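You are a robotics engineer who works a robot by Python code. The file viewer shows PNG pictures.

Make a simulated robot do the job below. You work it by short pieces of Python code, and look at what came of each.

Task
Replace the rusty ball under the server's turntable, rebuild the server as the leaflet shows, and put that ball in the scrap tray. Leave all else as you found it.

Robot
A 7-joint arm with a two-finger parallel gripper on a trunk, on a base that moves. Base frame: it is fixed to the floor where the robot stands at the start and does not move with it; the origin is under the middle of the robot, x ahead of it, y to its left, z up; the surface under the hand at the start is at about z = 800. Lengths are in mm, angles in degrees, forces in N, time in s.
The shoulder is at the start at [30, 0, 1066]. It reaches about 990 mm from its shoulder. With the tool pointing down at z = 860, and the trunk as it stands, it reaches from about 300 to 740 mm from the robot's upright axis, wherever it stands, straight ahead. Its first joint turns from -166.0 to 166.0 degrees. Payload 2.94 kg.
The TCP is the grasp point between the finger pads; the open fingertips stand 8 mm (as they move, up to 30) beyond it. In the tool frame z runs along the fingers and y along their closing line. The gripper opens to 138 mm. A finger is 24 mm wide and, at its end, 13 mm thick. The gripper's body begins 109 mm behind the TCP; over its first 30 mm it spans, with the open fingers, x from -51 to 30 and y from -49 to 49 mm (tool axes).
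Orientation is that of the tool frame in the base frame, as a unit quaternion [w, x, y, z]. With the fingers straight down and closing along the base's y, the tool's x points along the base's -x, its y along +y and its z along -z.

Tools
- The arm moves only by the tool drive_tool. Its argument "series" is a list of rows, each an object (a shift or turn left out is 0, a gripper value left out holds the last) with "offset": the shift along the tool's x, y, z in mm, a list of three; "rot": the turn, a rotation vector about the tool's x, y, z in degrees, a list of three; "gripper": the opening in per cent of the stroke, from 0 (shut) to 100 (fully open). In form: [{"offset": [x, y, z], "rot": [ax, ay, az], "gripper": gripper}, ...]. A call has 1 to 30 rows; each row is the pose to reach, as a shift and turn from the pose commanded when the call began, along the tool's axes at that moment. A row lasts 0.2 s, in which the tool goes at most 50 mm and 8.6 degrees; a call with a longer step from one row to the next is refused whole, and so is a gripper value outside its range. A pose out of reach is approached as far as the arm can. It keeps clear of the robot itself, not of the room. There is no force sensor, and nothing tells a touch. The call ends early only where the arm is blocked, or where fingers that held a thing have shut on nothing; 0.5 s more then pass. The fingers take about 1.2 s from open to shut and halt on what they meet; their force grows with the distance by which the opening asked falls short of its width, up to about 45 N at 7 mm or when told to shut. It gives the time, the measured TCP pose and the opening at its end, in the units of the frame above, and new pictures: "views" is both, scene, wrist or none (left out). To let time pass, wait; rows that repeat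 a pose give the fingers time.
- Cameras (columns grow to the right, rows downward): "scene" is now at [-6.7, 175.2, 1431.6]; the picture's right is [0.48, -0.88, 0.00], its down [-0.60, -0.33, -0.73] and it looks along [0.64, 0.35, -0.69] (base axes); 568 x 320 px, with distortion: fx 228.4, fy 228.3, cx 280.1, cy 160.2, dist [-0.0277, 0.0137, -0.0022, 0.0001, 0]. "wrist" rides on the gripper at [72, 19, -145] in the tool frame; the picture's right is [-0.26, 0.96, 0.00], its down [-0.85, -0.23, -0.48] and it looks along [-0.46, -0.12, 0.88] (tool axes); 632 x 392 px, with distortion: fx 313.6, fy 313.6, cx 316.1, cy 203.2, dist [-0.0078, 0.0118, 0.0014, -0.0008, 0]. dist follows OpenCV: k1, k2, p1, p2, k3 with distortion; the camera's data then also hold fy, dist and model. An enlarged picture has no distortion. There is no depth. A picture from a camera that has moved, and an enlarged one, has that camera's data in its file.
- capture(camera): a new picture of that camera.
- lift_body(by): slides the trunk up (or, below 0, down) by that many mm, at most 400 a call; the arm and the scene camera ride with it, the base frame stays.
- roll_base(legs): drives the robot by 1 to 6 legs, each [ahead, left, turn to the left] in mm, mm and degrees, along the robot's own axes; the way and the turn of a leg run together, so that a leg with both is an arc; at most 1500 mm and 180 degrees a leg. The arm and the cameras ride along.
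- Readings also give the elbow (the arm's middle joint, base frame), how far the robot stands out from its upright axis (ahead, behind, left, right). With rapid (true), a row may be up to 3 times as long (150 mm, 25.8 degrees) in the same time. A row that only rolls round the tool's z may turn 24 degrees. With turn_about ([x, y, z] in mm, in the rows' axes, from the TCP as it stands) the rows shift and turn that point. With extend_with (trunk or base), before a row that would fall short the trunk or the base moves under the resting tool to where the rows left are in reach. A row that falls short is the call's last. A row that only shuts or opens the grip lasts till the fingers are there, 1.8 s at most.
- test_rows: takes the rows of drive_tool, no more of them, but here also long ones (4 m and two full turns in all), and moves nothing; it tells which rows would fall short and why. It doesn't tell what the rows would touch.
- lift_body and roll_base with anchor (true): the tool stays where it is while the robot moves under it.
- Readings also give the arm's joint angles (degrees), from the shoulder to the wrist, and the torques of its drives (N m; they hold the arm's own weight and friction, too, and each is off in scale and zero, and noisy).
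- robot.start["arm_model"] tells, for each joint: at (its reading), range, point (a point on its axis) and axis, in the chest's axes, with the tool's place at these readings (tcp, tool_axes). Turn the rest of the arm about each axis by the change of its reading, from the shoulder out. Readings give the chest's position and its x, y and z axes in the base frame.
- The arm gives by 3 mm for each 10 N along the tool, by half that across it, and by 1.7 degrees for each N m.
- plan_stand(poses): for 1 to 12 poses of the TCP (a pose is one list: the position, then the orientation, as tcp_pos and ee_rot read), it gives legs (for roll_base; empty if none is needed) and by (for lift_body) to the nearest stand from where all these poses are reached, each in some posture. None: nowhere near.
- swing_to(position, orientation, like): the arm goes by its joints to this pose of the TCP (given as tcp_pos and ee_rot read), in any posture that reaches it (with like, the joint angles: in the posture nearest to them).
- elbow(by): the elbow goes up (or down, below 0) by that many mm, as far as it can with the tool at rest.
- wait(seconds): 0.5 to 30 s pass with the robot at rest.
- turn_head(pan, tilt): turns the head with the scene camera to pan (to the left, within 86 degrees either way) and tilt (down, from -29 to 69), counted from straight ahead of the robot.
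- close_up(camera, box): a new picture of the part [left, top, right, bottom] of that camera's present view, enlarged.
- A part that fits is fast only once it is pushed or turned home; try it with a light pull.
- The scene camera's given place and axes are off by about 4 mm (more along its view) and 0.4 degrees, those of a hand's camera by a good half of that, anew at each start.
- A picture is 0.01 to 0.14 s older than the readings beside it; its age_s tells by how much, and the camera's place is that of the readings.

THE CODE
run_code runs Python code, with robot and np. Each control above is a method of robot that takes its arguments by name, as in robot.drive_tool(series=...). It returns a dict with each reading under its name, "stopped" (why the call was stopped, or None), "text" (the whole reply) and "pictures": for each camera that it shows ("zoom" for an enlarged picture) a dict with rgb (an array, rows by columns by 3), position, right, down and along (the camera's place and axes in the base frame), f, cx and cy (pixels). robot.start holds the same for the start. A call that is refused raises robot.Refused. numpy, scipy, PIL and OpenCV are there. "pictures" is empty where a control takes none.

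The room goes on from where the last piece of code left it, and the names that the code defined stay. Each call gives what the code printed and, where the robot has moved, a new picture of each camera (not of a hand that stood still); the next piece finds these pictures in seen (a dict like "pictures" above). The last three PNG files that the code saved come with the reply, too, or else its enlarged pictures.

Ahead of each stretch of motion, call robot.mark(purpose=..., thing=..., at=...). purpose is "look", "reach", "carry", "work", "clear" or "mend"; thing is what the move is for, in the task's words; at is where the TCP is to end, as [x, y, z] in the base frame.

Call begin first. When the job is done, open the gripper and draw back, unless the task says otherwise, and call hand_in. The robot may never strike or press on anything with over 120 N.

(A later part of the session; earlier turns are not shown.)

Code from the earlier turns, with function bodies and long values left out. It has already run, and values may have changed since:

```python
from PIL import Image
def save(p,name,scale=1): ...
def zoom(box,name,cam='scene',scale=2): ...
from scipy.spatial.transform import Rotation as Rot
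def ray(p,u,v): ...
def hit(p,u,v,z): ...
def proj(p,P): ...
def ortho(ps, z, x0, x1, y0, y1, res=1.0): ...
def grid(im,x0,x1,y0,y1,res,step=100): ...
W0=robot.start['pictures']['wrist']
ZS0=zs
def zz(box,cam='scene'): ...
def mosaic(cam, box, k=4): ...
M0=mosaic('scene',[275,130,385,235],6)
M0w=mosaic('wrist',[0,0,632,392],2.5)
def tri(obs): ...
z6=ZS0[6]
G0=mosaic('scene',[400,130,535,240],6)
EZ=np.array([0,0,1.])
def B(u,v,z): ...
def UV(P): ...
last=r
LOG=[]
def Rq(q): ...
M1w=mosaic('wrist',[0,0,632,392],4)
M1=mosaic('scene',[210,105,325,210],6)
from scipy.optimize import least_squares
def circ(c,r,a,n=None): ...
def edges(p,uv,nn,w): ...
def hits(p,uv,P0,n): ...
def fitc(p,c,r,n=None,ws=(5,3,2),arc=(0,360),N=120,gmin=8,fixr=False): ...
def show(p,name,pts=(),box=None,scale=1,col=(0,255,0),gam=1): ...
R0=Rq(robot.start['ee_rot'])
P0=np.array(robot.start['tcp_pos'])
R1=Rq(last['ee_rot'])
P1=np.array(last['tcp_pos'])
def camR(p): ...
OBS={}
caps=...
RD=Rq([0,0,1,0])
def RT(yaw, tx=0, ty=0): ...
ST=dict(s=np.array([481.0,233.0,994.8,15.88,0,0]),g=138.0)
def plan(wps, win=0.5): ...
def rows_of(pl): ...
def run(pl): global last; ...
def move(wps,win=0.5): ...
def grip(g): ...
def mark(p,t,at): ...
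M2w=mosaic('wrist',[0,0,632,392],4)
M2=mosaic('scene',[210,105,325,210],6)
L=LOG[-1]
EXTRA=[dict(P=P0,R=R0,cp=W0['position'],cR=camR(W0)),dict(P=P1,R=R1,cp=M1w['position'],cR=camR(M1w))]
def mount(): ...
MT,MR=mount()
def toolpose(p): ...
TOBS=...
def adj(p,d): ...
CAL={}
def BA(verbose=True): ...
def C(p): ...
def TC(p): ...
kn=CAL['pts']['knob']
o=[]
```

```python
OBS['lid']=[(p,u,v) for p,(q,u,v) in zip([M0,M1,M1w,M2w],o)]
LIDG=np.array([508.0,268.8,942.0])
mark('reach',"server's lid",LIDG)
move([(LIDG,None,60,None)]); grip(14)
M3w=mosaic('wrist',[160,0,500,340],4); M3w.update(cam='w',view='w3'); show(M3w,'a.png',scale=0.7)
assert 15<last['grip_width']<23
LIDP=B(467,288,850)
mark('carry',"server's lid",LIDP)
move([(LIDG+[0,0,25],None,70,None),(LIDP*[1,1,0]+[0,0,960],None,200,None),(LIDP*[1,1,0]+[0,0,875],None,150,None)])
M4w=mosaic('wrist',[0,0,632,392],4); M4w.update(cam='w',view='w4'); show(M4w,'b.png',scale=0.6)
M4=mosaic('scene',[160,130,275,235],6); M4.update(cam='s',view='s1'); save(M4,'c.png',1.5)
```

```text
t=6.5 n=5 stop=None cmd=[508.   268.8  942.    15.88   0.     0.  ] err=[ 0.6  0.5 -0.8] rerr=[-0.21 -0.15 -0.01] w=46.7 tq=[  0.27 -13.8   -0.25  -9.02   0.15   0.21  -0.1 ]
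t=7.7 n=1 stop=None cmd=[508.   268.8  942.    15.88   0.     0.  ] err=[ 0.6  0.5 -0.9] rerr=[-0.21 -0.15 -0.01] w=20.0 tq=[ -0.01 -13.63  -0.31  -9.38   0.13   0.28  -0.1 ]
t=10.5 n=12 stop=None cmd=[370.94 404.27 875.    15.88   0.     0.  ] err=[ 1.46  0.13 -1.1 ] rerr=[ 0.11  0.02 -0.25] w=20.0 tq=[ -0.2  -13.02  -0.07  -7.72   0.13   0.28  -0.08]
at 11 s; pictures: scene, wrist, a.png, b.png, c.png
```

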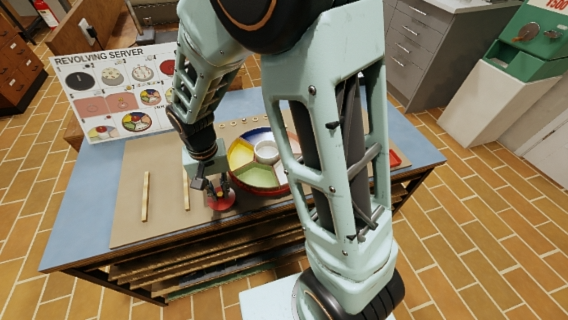

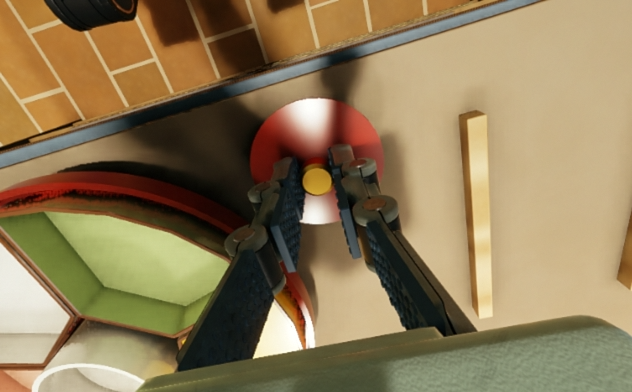

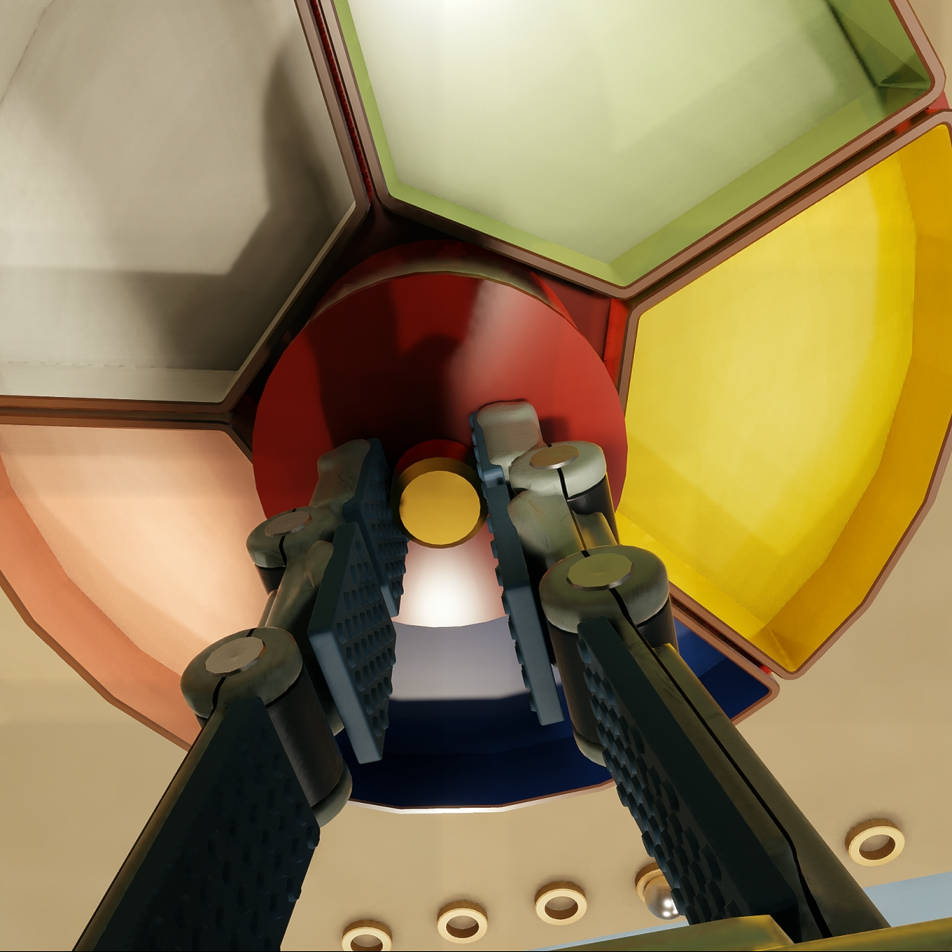

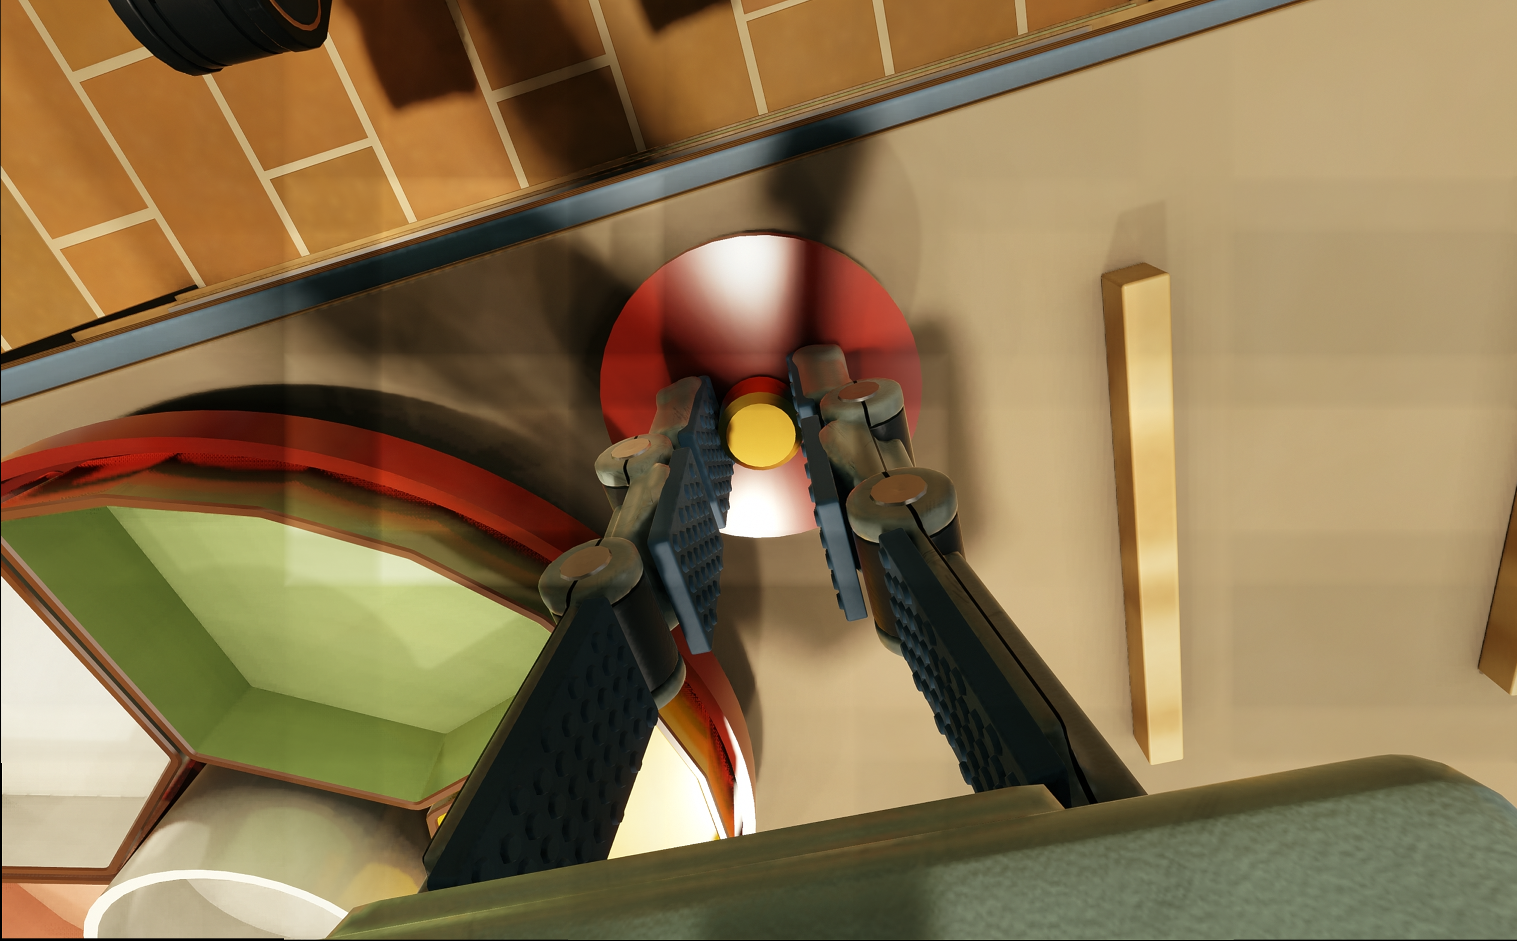

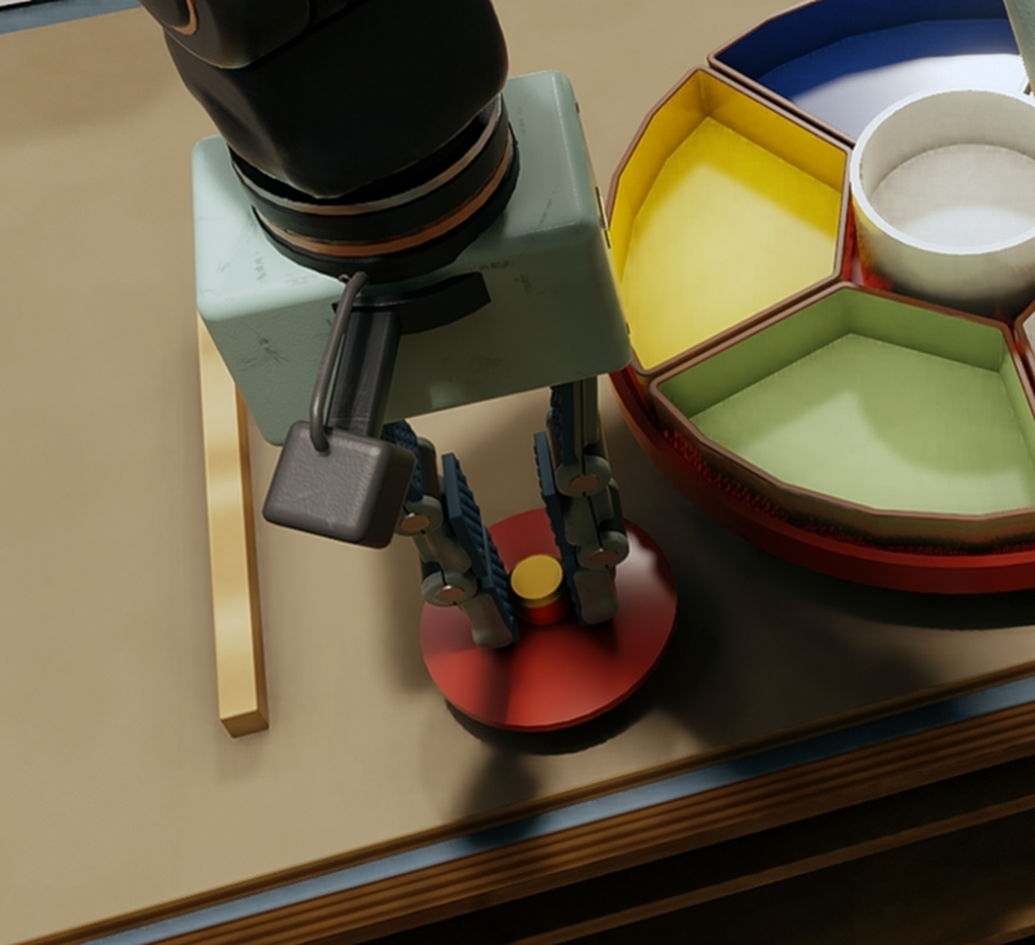

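```python
def add(p,sc,d,off=(0,0)):
    for k,(u,v) in d.items(): OBS.setdefault(k,[]).append((p,(u+.5)/sc-.5+off[0],(v+.5)/sc-.5+off[1]))
add(M3w,0.7,dict(knob=(440,508),wi=(222,400),gi=(623,284),gi2=(391,196),yo=(941,126),ring1=(876,845),ring4=(561,906.5),ring5=(462,924.5)))
add(M4w,0.6,dict(gi2=(196,753),gi=(415,801),wi=(107,867),rtR=(1122,285.5),rtL=(1170,273.5),rbR=(1101,274),rbL=(1146,262)))
add(M4,1.5,dict(rtL=(220,719),rtR=(262,709),rbL=(233,737),rbR=(270,728)))
for k,(a,c) in {'pu':[(414,522),(599,572)],'pl':[(449,594),(554,457)],'mu':[(583,482),(234,657)],'ml':[(601,556),(288,523)]}.items():
    sg=1 if k[0]=='p' else -1
    TOBS+=[(k[1]+'20',sg,M4,a[0]/1.5,a[1]/1.5,M4w),(k[1]+'20',sg,M3w,c[0]/.7,c[1]/.7,M3w)]
def refine(k,r):
    new=[]
    for p,u,v in OBS[k]:
        q=C(p); X=hit(q,u,v,CAL['pts'][k][2]); f=fitc(q,X,r,ws=(2,1.5) if p['cam']=='s' else (3,2)); new.append((p,*f['uv']))
    print(k,[np.round(np.array(a[1:])-b[1:],1).tolist() for a,b in zip(new,OBS[k])],f['r']); OBS[k]=new
refine('knob',8)
for k in ('ring1','ring2','ring4','ring5','ring6'): refine(k,6.6)
BA()
```

```text
knob [[-0.0, 0.6], [-0.4, -0.6], [-0.3, 0.1], [-0.9, 1.0], [-1.0, 0.0]] 8.02113887281211
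ring1 [[-0.1, -1.3], [-0.3, -0.6], [0.0, 1.2], [0.9, 2.7]] 7.338331613429318
ring2 [[-0.0, -0.9], [-0.6, -0.8], [-0.0, 1.2]] 7.3418655097148955
ring4 [[0.0, -1.2], [-0.8, -1.3], [-0.6, 1.3], [-1.0, 1.0], [-0.2, 1.5]] 7.3398426850415
ring5 [[0.5, -1.1], [-0.3, -1.3], [0.1, 1.1], [-0.3, 1.5], [0.1, 2.9]] 7.322466830156461
ring6 [[-0.1, -1.2], [-0.0, -1.2], [-0.1, 1.4], [0.1, 2.4]] 7.3440009951531335
rms 0.6476039281931469 mount {'s': array([ 0.46, -0.83,  1.07, -0.01,  0.08, -0.24]), 'w': array([-1.43,  0.56,  0.97,  0.02,  0.03, -0.14])} sd [0.4  1.26 2.11 0.1  0.07 0.04]
s0 [-0.33  0.23  0.24  0.03  0.02 -0.01]
s1 [ 0.34 -0.25 -0.23 -0.03 -0.01 -0.01]
w1 [-0.32 -0.44 -0.07 -0.02 -0.02 -0.02]
w3 [ 0.49  0.22 -0.25  0.01  0.04  0.03]
w2 [-0.1   0.04  0.57 -0.04 -0.03 -0.01]
w0 [ 0.2   0.39 -0.49  0.01  0.08  0.04]
w4 [-0.15 -0.23  0.28  0.07 -0.    0.03]
ring1 [710.14 453.72 818.51] [2.23 1.09 2.65] [806.85 243.22]
ring2 [723.01 410.62 818.51] [2.29 0.96 2.65] [807.5  198.24]
ring4 [748.76 324.7  818.51] [2.34 0.73 2.65] [808.88 108.56]
ring5 [761.65 281.71 818.51] [2.38 0.66 2.65] [809.57  63.68]
ring6 [774.52 238.68 818.51] [2.43 0.64 2.65] [810.25  18.78]
knob [507.63 268.05 927.58] [1.54 0.46 2.29] [561.43 119.7 ]
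block [714.1  204.3  818.07] [4.02 0.63 4.11] [742.75   2.14]
ball [738.81 368.86 820.93] [3.58 1.23 3.67] [811.33 153.76]
tc [ 536.6  -374.12  801.64] [2.67 2.4  3.47] [ 414.46 -506.09]
tray [536.64 -82.94 835.1 ] [2.95 1.3  4.05] [ 493.78 -225.93]
wi [502.39 214.82 877.99] [1.55 0.45 2.22] [541.9   69.92]
wo [500.65 142.71 877.93] [1.56 0.45 2.22] [520.59   1.  ]
yo [439.97 373.7  878.01] [1.47 0.6  2.22] [525.1  239.79]
gi [473.71 309.7  877.98] [1.51 0.5  2.21] [540.14 169.02]
gi2 [455.36 256.41 878.  ] [1.49 0.46 2.21] [507.97 122.73]
bo [628.21 230.69 877.96] [1.8  0.51 2.22] [667.29  50.92]
lid [507.69 268.03 906.47] [1.56 0.48 2.31] [561.48 119.67]
rtR [343.49 493.   829.28] [1.51 1.16 2.92] [464.75 380.85]
rtL [340.86 505.34 827.46] [1.48 1.09 2.72] [465.57 393.44]
rbR [343.89 493.77 814.98] [1.51 1.06 2.85] [465.34 381.48]
rbL [340.5  504.65 815.67] [1.48 1.08 2.77] [465.04 392.87]
l138 [ 15.93  82.39 -30.29] [1.49 0.21 2.15]
l20 [ 15.93  22.95 -10.05] [1.49 0.12 2.2 ]
l47 [15.94 36.93 -8.78] [1.49 0.15 2.19]
u138 [ 15.87  83.46 -69.88] [1.46 0.22 2.12]
u20 [ 15.88  24.01 -49.68] [1.47 0.11 2.16]
u47 [ 15.87  37.84 -48.44] [1.47 0.14 2.15]
at 11 s; pictures: none, as the robot has not moved
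```

```python
LIDP[2]=857
mark('carry',"server's lid",LIDP)
move([(LIDP,None,40,None)])
print(toolpose(last['pictures']['wrist'])[0],toolpose(M4w)[0],toolpose(M3w)[0])
M5=mosaic('scene',[160,130,275,235],6); show(M5,'a.png',box=(240,300,500,530),scale=3.5)
```

```text
t=11.8 n=5 stop=None cmd=[370.94 404.27 857.    15.88   0.     0.  ] err=[0.76 0.63 0.9 ] rerr=[ 0.11  0.02 -0.25] w=20.0 tq=[ -0.18 -12.34  -0.26  -7.68   0.09   0.33  -0.02]
[371.27 404.74 858.08] [373.11 403.55 874.3 ] [508.83 267.95 941.76]
at 12 s; pictures: scene, wrist, a.png
```

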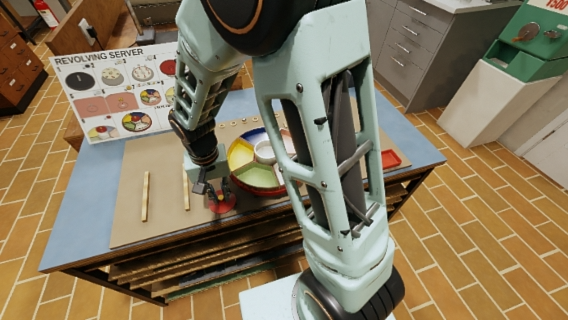

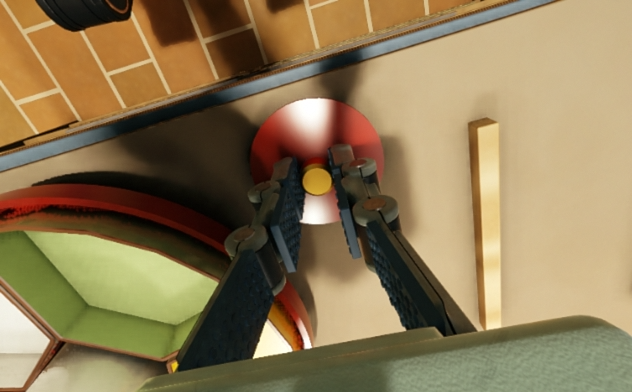

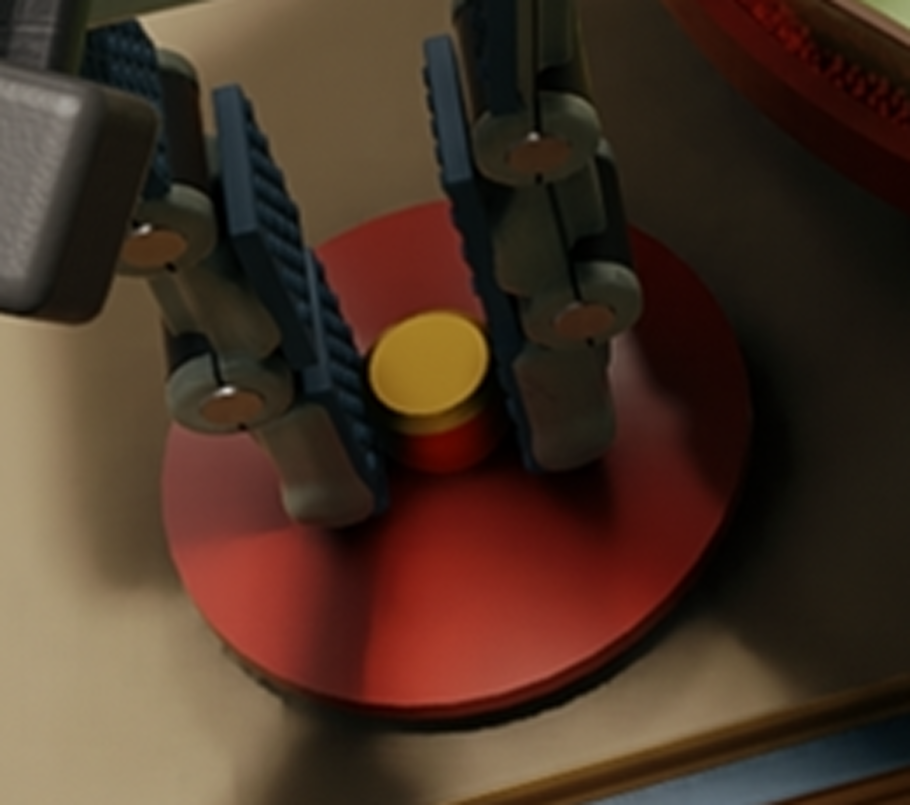

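```python
M5.update(cam='s',view='s1')
q=C(M4); X=hit(q,536/1.5,577/1.5,860); f4=fitc(q,X,8,ws=(3,2,1.5)); print(f4['c'],f4['r'])
q=C(M5)
for z in (842,843,844):
    X=hit(q,240+429/3.5,300+363/3.5,z); f5=fitc(q,X,8,ws=(3,2,1.5)); print(f5['c'],f5['r'])
for l in LOG: print(l['R'].inv().apply(l['cp']-l['P']), l['q'], l['chest'])
AM=robot.start['arm_model']
def fk(q):
    R=Rot.identity(); t=np.zeros(3); pts=[]; axs=[]; Rs=[]; ts=[]
    for i in range(7):
        a=np.array(AM['axis'][i]); a=a/np.linalg.norm(a); p=np.array(AM['point'][i]); pts.append(R.apply(p)+t); axs.append(R.apply(a))
        Ri=Rot.from_rotvec(a*np.radians(q[i]-AM['at'][i])); t=t+R.apply(p-Ri.apply(p)); R=R*Ri; Rs.append(R); ts.append(t)
    return R.apply(AM['tcp'])+t,R,np.array(pts),np.array(axs)
RC=Rot.from_euler('z',15.86,degrees=True)
for l in LOG: print(RC.apply(fk(l['q'])[0])+l['chest']-l['cmd'][:3], l['P']-l['cmd'][:3], toolpose(dict(position=l['cp'],right=l['cR'][:,0],down=l['cR'][:,1],along=l['cR'][:,2]))[0]-l['cmd'][:3],(Rot.from_matrix(l['cR'])*MR.inv()*RT(*l['cmd'][3:]).inv()).as_rotvec(degrees=True))
```

```text
[371.98 403.25 860.  ] 8.074470402517374
[372.24 404.42 842.  ] 8.100588795976568
[371.64 404.13 843.  ] 8.082818262582709
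[371.04 403.83 844.  ] 8.075103777483227
[  71.17   20.41 -145.09] [ -1.5  15.   -0.2 108.   -0.2  56.9   1.4] [  62.2  133.9 1065.9]
[  71.61   18.45 -145.98] [ -1.4  17.2  -0.2 110.4  -0.2  52.3   1.4] [  62.2  133.9 1065.9]
[  71.61   18.45 -145.98] [ -1.4  17.2  -0.2 110.4  -0.2  52.3   1.4] [  62.2  133.9 1065.9]
[  71.37   18.6  -145.58] [-19.6  17.8   8.2 124.   -3.8  38.3  30.6] [  62.2  134.  1065.9]
[  72.02   19.61 -145.48] [-20.1  19.8   7.9 124.7  -4.4  35.7  31.3] [  62.1  133.9 1065.9]
[2.05 1.07 0.83] [ 0.4 -0.8  1.1] [ 0.66 -0.22  0.93] [-0.27 -0.12 -0.08]
[ 1.74  0.94 -0.78] [ 0.6  0.5 -0.8] [ 0.81 -0.86 -0.15] [-0.27 -0.06 -0.04]
[ 1.74  0.94 -0.78] [ 0.6  0.5 -0.9] [ 0.83 -0.85 -0.24] [-0.26 -0.06 -0.03]
[ 3.28  0.74 -1.62] [ 1.46  0.13 -1.1 ] [ 2.17 -0.72 -0.7 ] [ 0.12 -0.02 -0.16]
[1.62 0.78 0.04] [0.76 0.63 0.9 ] [0.33 0.47 1.08] [ 0.05  0.08 -0.11]
at 12 s; pictures: none, as the robot has not moved
```

```python
def tip(w): return 8+30.29-70.6+np.sqrt(61.8**2-(w/2-22)**2)+0.3
def Z(P,z): return np.array([P[0],P[1],z],float)
mark('clear',"server's lid",Z(LIDP,900))
grip(40)
M5b=mosaic('scene',[160,130,275,235],6); M5b.update(cam='s',view='s1'); q=C(M5b); print('knob after release',fitc(q,[371.64,404.13,843],8,ws=(3,2,1.5))['c'])
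CUPG=np.array([507.3,268.3,912.5])
mark('reach',"server's cup",CUPG)
move([(Z(LIDP,915),None,140,None),(Z(LIDP*0.75+CUPG*0.25,955),None,200,104),(Z(CUPG,955),None,200,None),(CUPG,None,70,None)])
M6w=mosaic('wrist',[0,0,632,392],4); M6w.update(cam='w',view='w6'); show(M6w,'a.png',scale=0.6)
```

```text
t=12.3 n=1 stop=None cmd=[370.94 404.27 857.    15.88   0.     0.  ] err=[0.76 0.73 0.8 ] rerr=[ 0.1   0.13 -0.01] w=39.4 tq=[  0.51 -12.9    0.09  -7.37   0.18   0.21  -0.12]
knob after release [371.49 404.16 843.  ]
t=15.2 n=13 stop=None cmd=[507.3  268.3  912.5   15.88   0.     0.  ] err=[-1.2  1.6 -0.2] rerr=[-0.24  0.08  0.1 ] w=104.1 tq=[ -0.04 -14.08  -0.29  -9.12   0.16   0.32  -0.04]
at 15 s; pictures: scene, wrist, a.png
```

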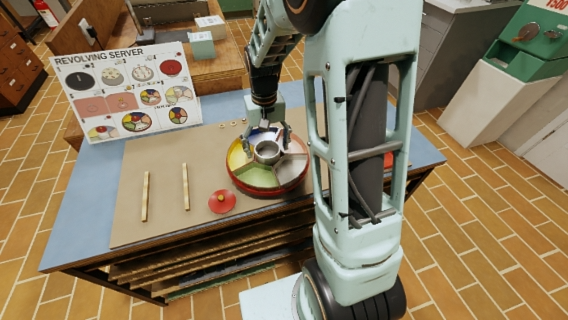

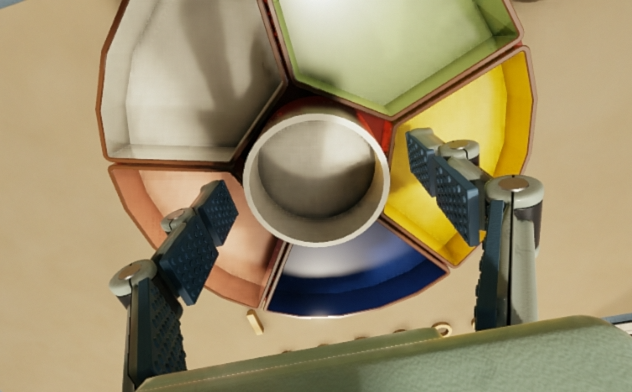

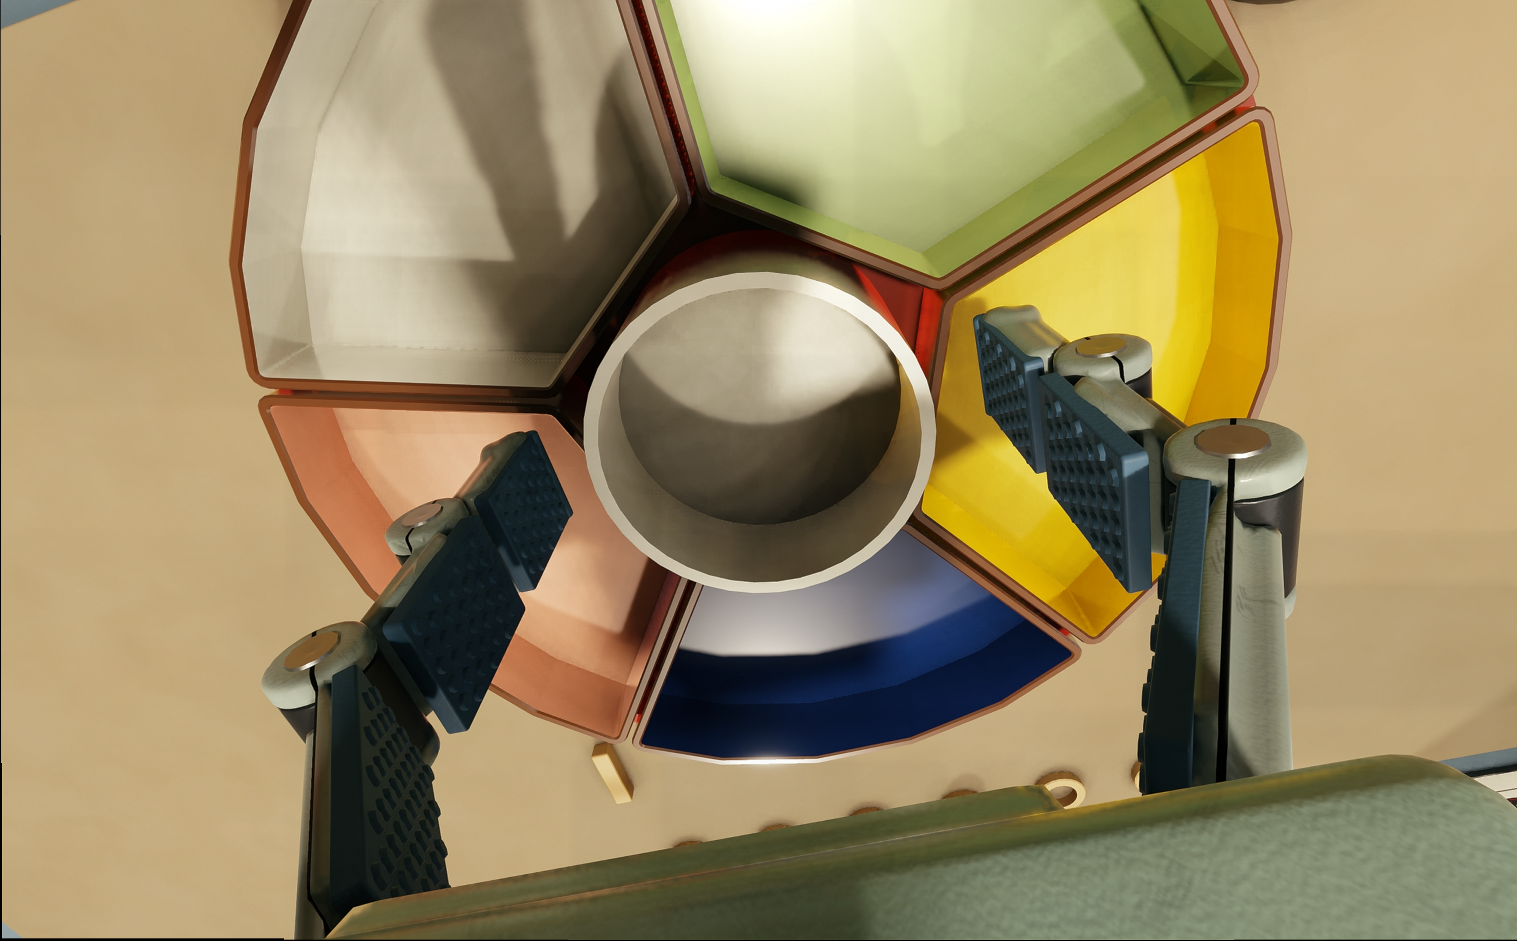

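```python
add(M6w,0.6,dict(wi=(549,387),wo=(260,373),gi=(942,276),gi2=(712,192),yo=(1259,122),bo=(644,741),block=(612.5,779)))
BA(False)
q=C(M6w); f=fitc(q,[507.6,268,903.5],40,ws=(6,3,2),arc=(-100,100)); print(f['c'],f['r']); f=fitc(q,[507.6,268,903.5],37,ws=(6,3,2),arc=(90,270)); print(f['c'],f['r'])
grip(74); assert 76<last['grip_width']<83
M7w=mosaic('wrist',[160,0,500,340],4); M7w.update(cam='w',view='w7')
CUPP=B(738,275,875)
mark('carry',"server's cup",CUPP)
move([(Z(CUPG,960),None,80,None),(Z(CUPP,960),None,200,None),(Z(CUPP,893),None,130,None)])
M8w=mosaic('wrist',[0,0,632,392],4); M8w.update(cam='w',view='w8'); show(M8w,'a.png',scale=0.6)
M8=mosaic('scene',[195,100,325,210],6); M8.update(cam='s',view='s1'); show(M8,'b.png',scale=1.8)
```

```text
[508.03 267.83 903.5 ] 39.46325487397685
[507.93 267.85 903.5 ] 36.204360287846086
t=16.4 n=1 stop=None cmd=[507.3  268.3  912.5   15.88   0.     0.  ] err=[-1.1  1.5  0.2] rerr=[-0.24  0.08  0.1 ] w=79.9 tq=[  0.04 -13.94  -0.26  -8.65   0.17   0.31  -0.08]
t=19.8 n=14 stop=None cmd=[635.24 465.55 893.    15.88   0.     0.  ] err=[ 0.36 -2.45 -1.2 ] rerr=[-0.24  0.08  0.1 ] w=79.9 tq=[  0.51 -23.56   0.02 -10.89   0.18   0.27  -0.13]
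at 20 s; pictures: scene, wrist, a.png, b.png
```

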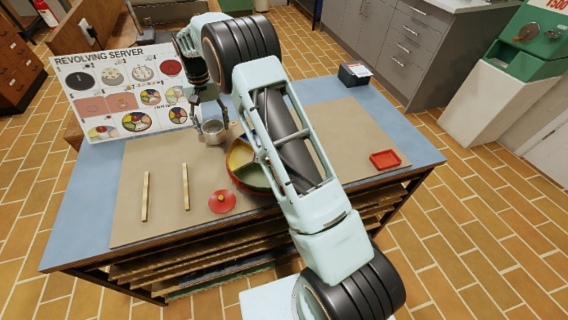

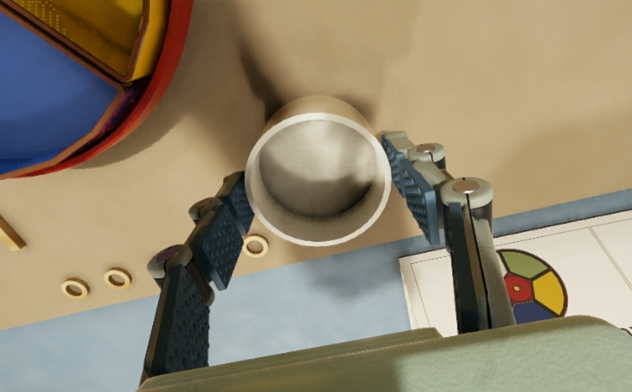

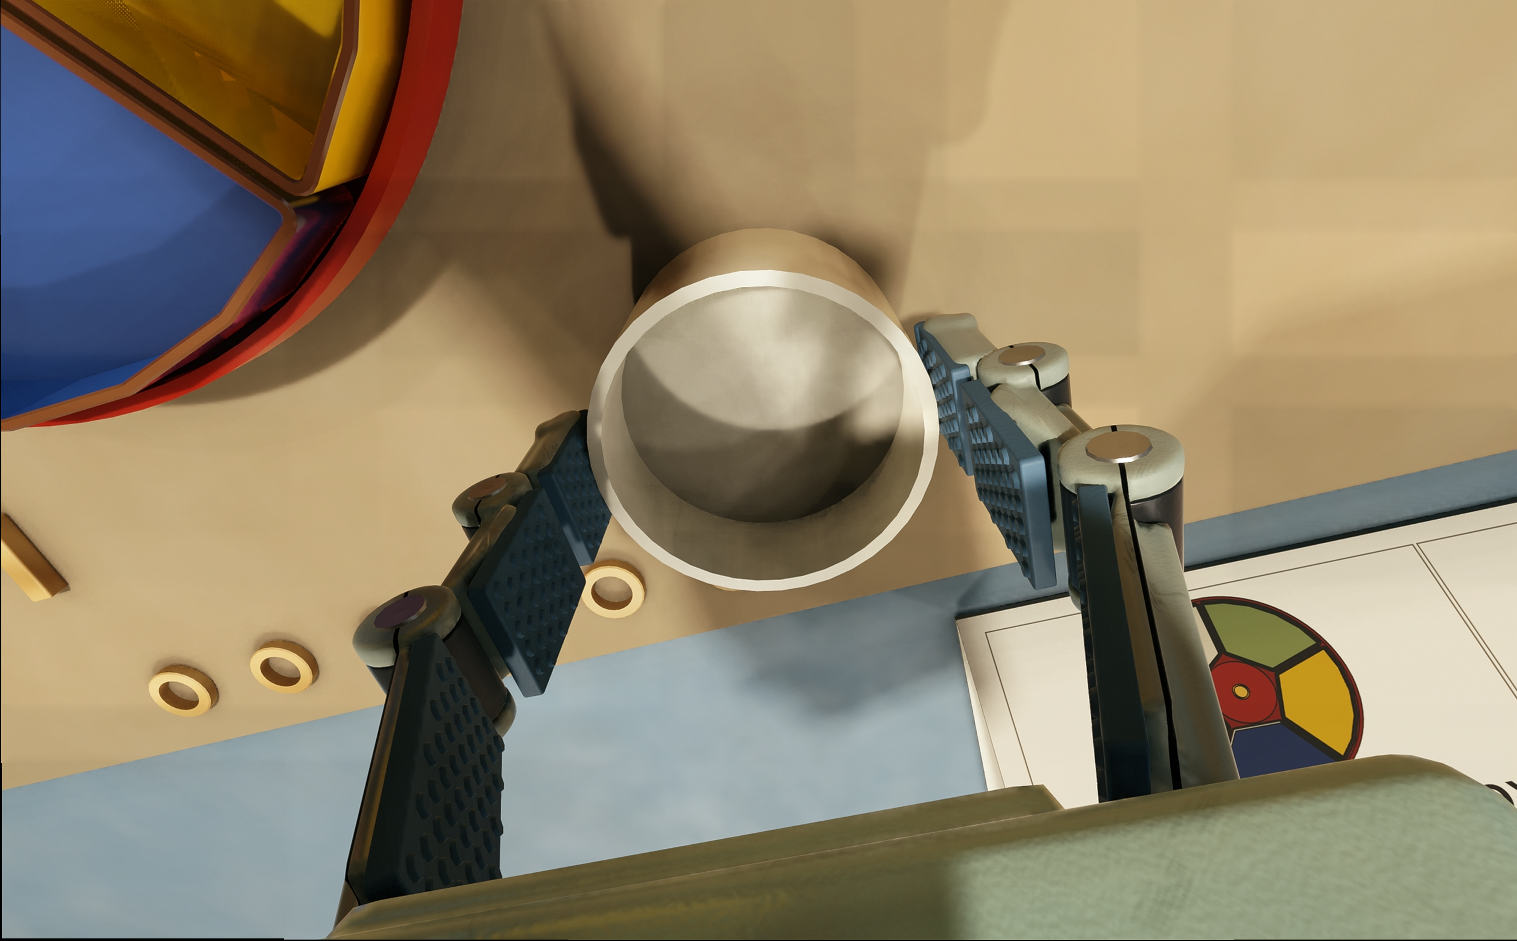

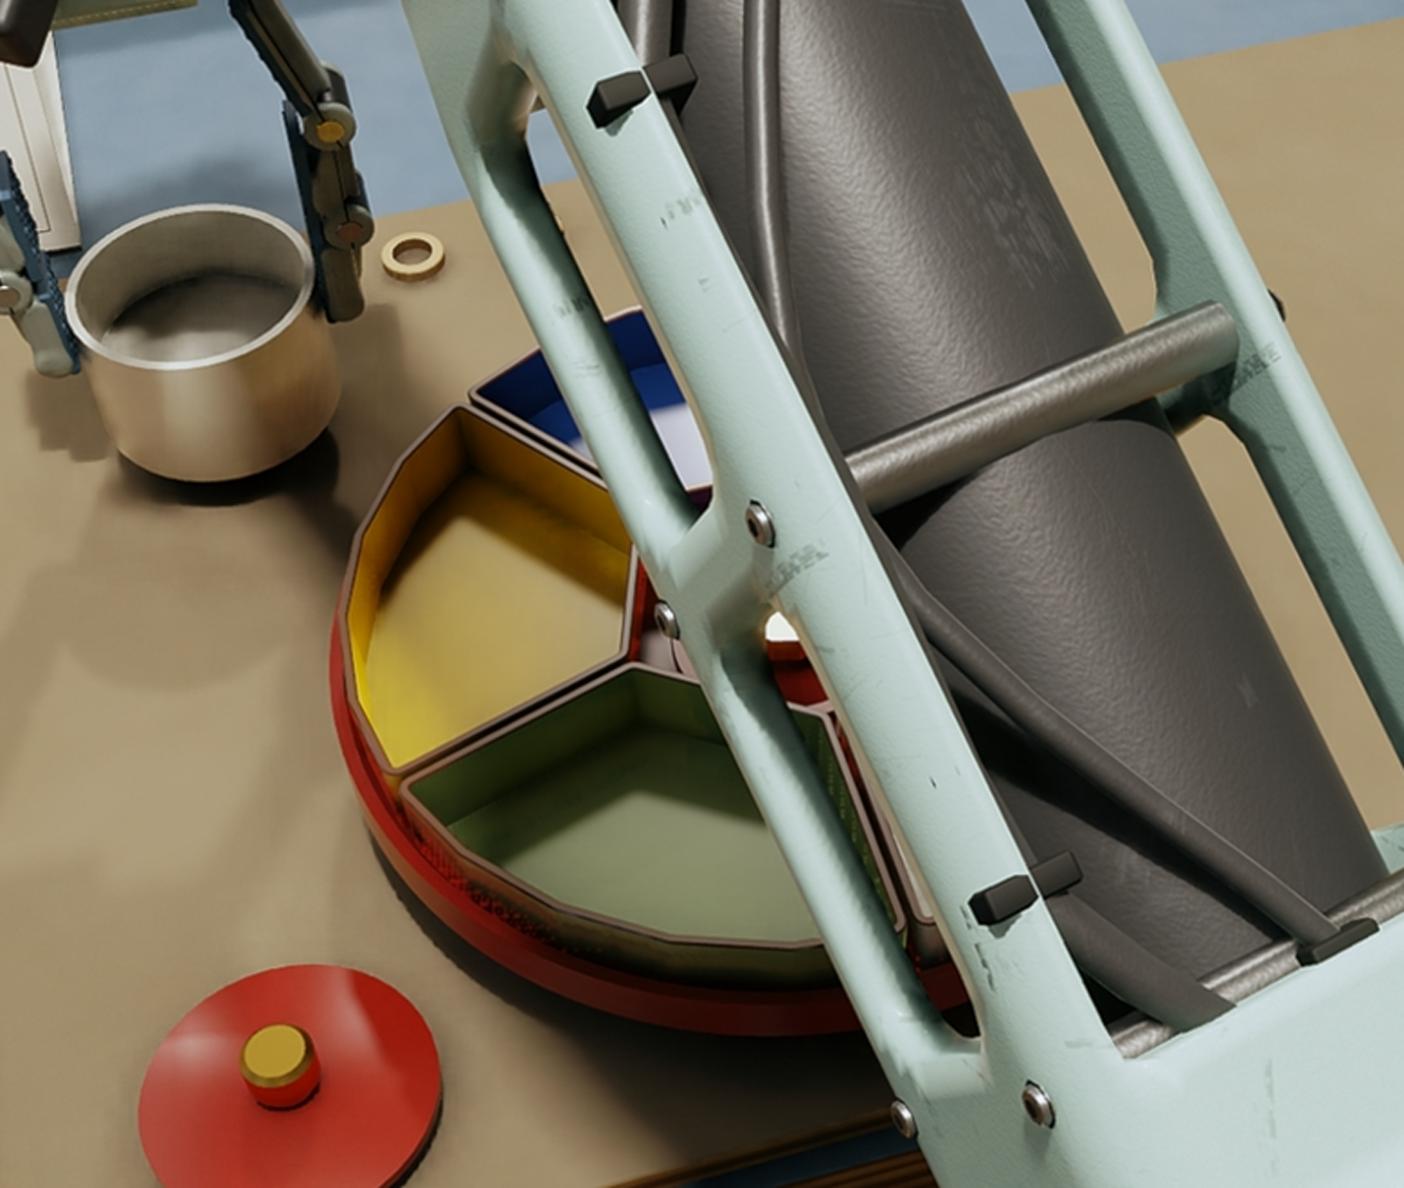

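```python
add(M8w,0.6,dict(ring6=(180,693),ring5=(282,669),ring2=(613,592)))
for k in ('ring2','ring5','ring6'): refine(k,7.3)
BA(False); print(CAL['m'],CAL['vd']['w8'],CAL['pts']['ring2'],CAL['pts']['rbR'])
qw=C(M8w); qs=C(M8); Pt=toolpose(M8w)[0]; print(Pt)
fw=fitc(qw,Pt+[0,0,-10],40,ws=(10,4,2),arc=(-100,100)); fs=fitc(qs,hit(qs,191/1.8,286/1.8,Pt[2]-10),40,ws=(4,2,1.5),arc=(-70,110)); print(fw['c'],fw['r'],fs['c'],fs['r'])
X,e=tri([(qw,*fw['uv']),(qs,*fs['uv'])]); print(X,e)
def fitz(p,c,r,arc,w=4,N=60):
    c=np.array(c,float); a=np.radians(np.linspace(*arc,N))
    for ww in (w,2):
        uv=proj(p,circ(c,r,a)); t=proj(p,circ(c,r,a+1e-3))-uv; nn=np.stack([t[:,1],-t[:,0]],1); nn/=np.linalg.norm(nn,axis=1)[:,None]
        q,g=edges(p,uv,nn,ww); d=proj(p,circ(c+EZ,r,a))-uv; c[2]+=np.median(((q-uv)*nn).sum(1)/(d*nn).sum(1))
    return c[2]
print(fitz(qs,X-[0,0,54],40,(160,240),6),fitz(qw,X-[0,0,54],40,(160,200),6))
```

```text
ring2 [[0.0, 0.0], [-0.0, -0.0], [-0.0, 0.0], [-2.4, 1.7]] 7.346295421061866
ring5 [[0.0, 0.0], [-0.0, 0.0], [0.0, -0.0], [0.0, -0.0], [0.0, -0.0], [-3.0, 3.9]] 7.341367180591963
ring6 [[-0.0, -0.0], [-0.0, -0.0], [0.0, 0.0], [0.0, -0.0], [-2.3, 3.9]] 7.357574931189394
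{'s': array([ 0.24, -0.46,  1.32,  0.05,  0.1 , -0.25]), 'w': array([-1.28,  0.84,  1.25, -0.04,  0.03, -0.13])} [ 0.07 -0.02 -0.01  0.    0.01  0.01] [723.61 410.44 818.84] [344.58 493.89 814.93]
[635.56 462.31 891.72]
[635.97 462.44 881.72] 39.72770658644887 [632.75 462.14 881.72] 40.400508309303845
[637.22 463.06 878.19] [0.7, 0.7]
830.5380110662221 825.6401928560867
at 20 s; pictures: none, as the robot has not moved
```

```python
fw=fitc(qw,hit(qw,*fw['uv'],880.6),40,ws=(2,2),arc=(-100,100)); print(fw['c'],fw['r'])
fs=fitc(qs,hit(qs,191/1.8,286/1.8,880.6),40,ws=(2,1.5),arc=(0,360)); print(fs['c'],fs['r'])
zs_=fitz(qs,fs['c']-[0,0,50],40,(170,230),6); zw_=fitz(qw,fw['c']-[0,0,50],40,(160,200),6); print(880.6-zs_,880.6-zw_)
a=np.linspace(0,6.28,90)
show(M8,'a.png',[proj(qs,circ(fs['c'],40,a)),proj(qs,circ(Z(fs['c'],zs_),40,a))],box=(10,90,220,300),scale=4)
show(M8w,'b.png',[proj(qw,circ(fw['c'],40,a)),proj(qw,circ(Z(fw['c'],zw_),40,a))],box=(930,330,1620,1020),scale=1.3)
```

```text
[636.5  462.45 880.6 ] 40.00971018424282
[637.93 463.84 880.6 ] 40.14659910429104
51.055186669594946 50.46928801472018
at 20 s; pictures: a.png, b.png
```

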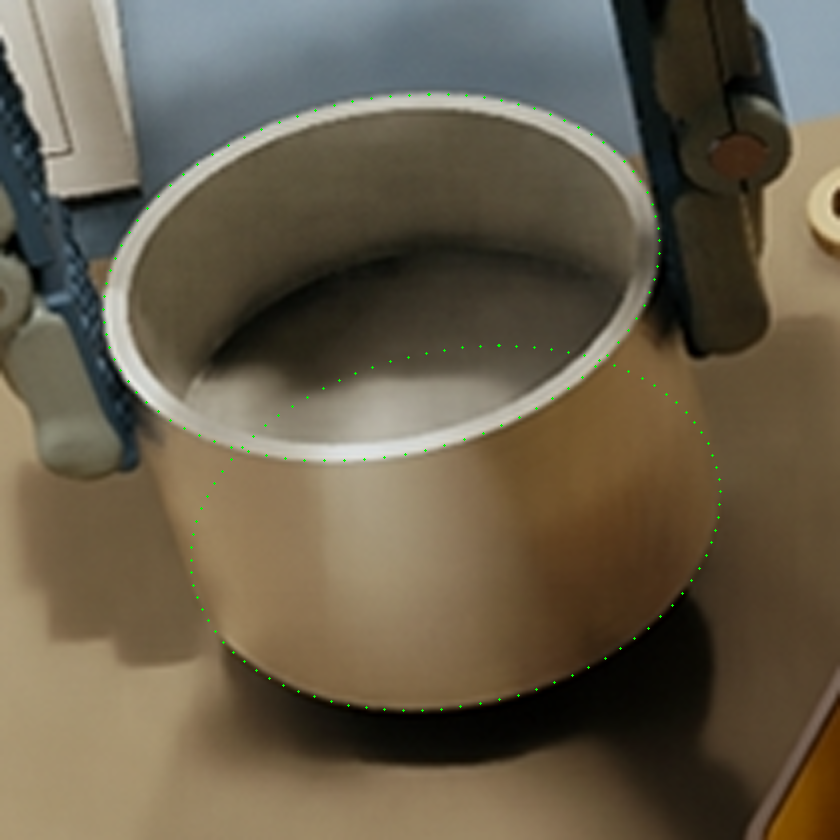

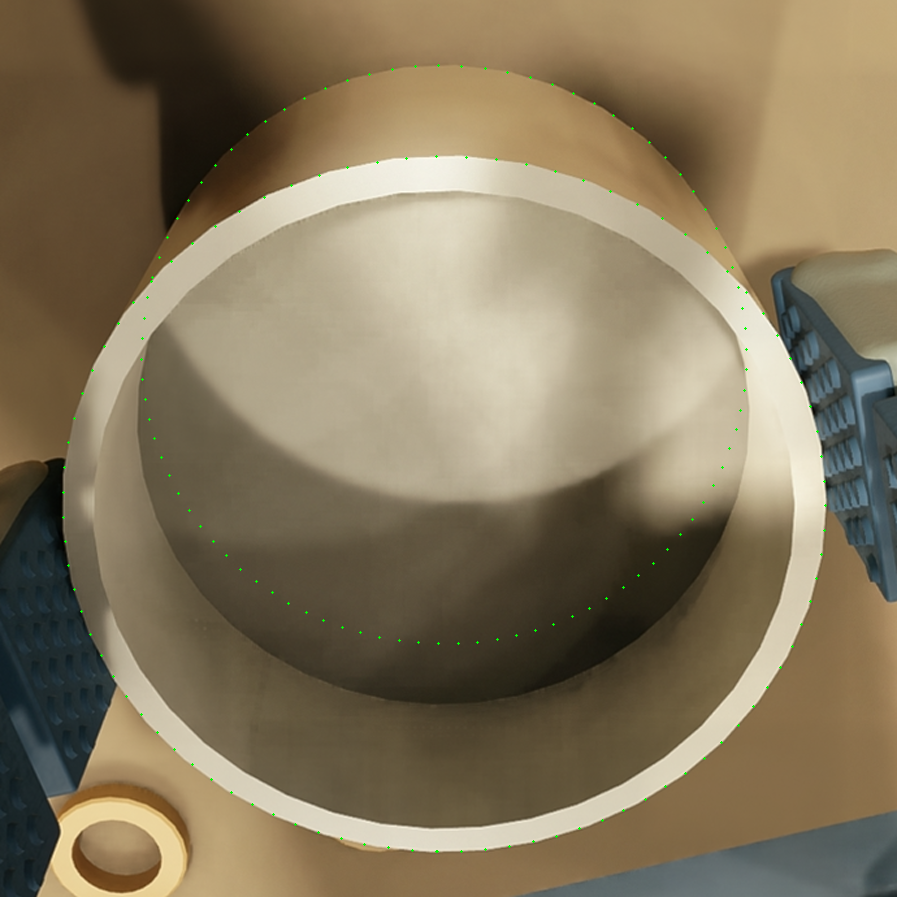

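```python
CUPP[2]=876.7
mark('carry',"server's cup",CUPP)
move([(CUPP,None,40,None)])
CEN=np.array([507.8,267.9,0])
def dishpoly(a,g,R):
    # outline in the dish's frame: x along its bisector from the turntable's centre
    h=np.radians(36); n=np.array([-np.sin(h),np.cos(h)]); d=np.array([np.cos(h),np.sin(h)])
    pi_=np.array([a,(-g+np.sin(h)*a)/np.cos(h)]); po=-g*n+np.sqrt(R*R-g*g)*d; ao=np.arctan2(po[1],po[0])
    return np.array([pi_*[1,-1]]+[[R*np.cos(t),R*np.sin(t)] for t in np.linspace(-ao,ao,6)]+[pi_])
def dish_samples(sh,step=2.5):
    V=dishpoly(*sh); I=[];T=[]
    for i in range(8):
        L=np.linalg.norm(V[(i+1)%8]-V[i]); t=np.arange(4,L-4,step)/L; I+=[i]*len(t); T+=list(t)
    return np.array(I),np.array(T)
RM=83.0
def dish_world(pose,sh,I,T,z):
    V=dishpoly(*sh)-[RM,0]; c,s=np.cos(np.radians(pose[2])),np.sin(np.radians(pose[2])); V=V@np.array([[c,s],[-s,c]])+pose[:2]
    D=V[(I+1)%8]-V[I]; P=V[I]+T[:,None]*D; D=D/np.linalg.norm(D,axis=1)[:,None]
    return np.c_[P,np.full(len(P),z)],np.c_[D,np.zeros(len(P))]
ZD=CAL['pts']['wi'][2]; print(ZD)
im=ortho([C(M1w)],ZD,CEN[0]-135,CEN[0]+135,CEN[1]-135,CEN[1]+135,0.2); Image.fromarray(im).save('a.png')
for k in ('wi','gi','gi2','wo','yo','bo'):
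    d=CAL['pts'][k]-CEN; print(k,np.hypot(*d[:2]),np.degrees(np.arctan2(d[1],d[0])))
```

```text
t=21.0 n=5 stop=None cmd=[635.24 465.55 876.7   15.88   0.     0.  ] err=[-0.24 -0.25  0.7 ] rerr=[-0.36  0.07  0.1 ] w=79.9 tq=[  0.12 -22.98   0.09 -11.1    0.13   0.37  -0.04]
877.6987494870662
wi 53.32118294786267 -94.73226998194329
gi 53.552066486773974 128.40955153292813
gi2 52.6760803056041 -167.42063686740397
wo 125.45026709333492 -92.95662032566214
yo 125.23037944074426 122.3010087385612
bo 126.7824873361011 -16.969589300958564
at 21 s; pictures: scene, wrist, a.png
```

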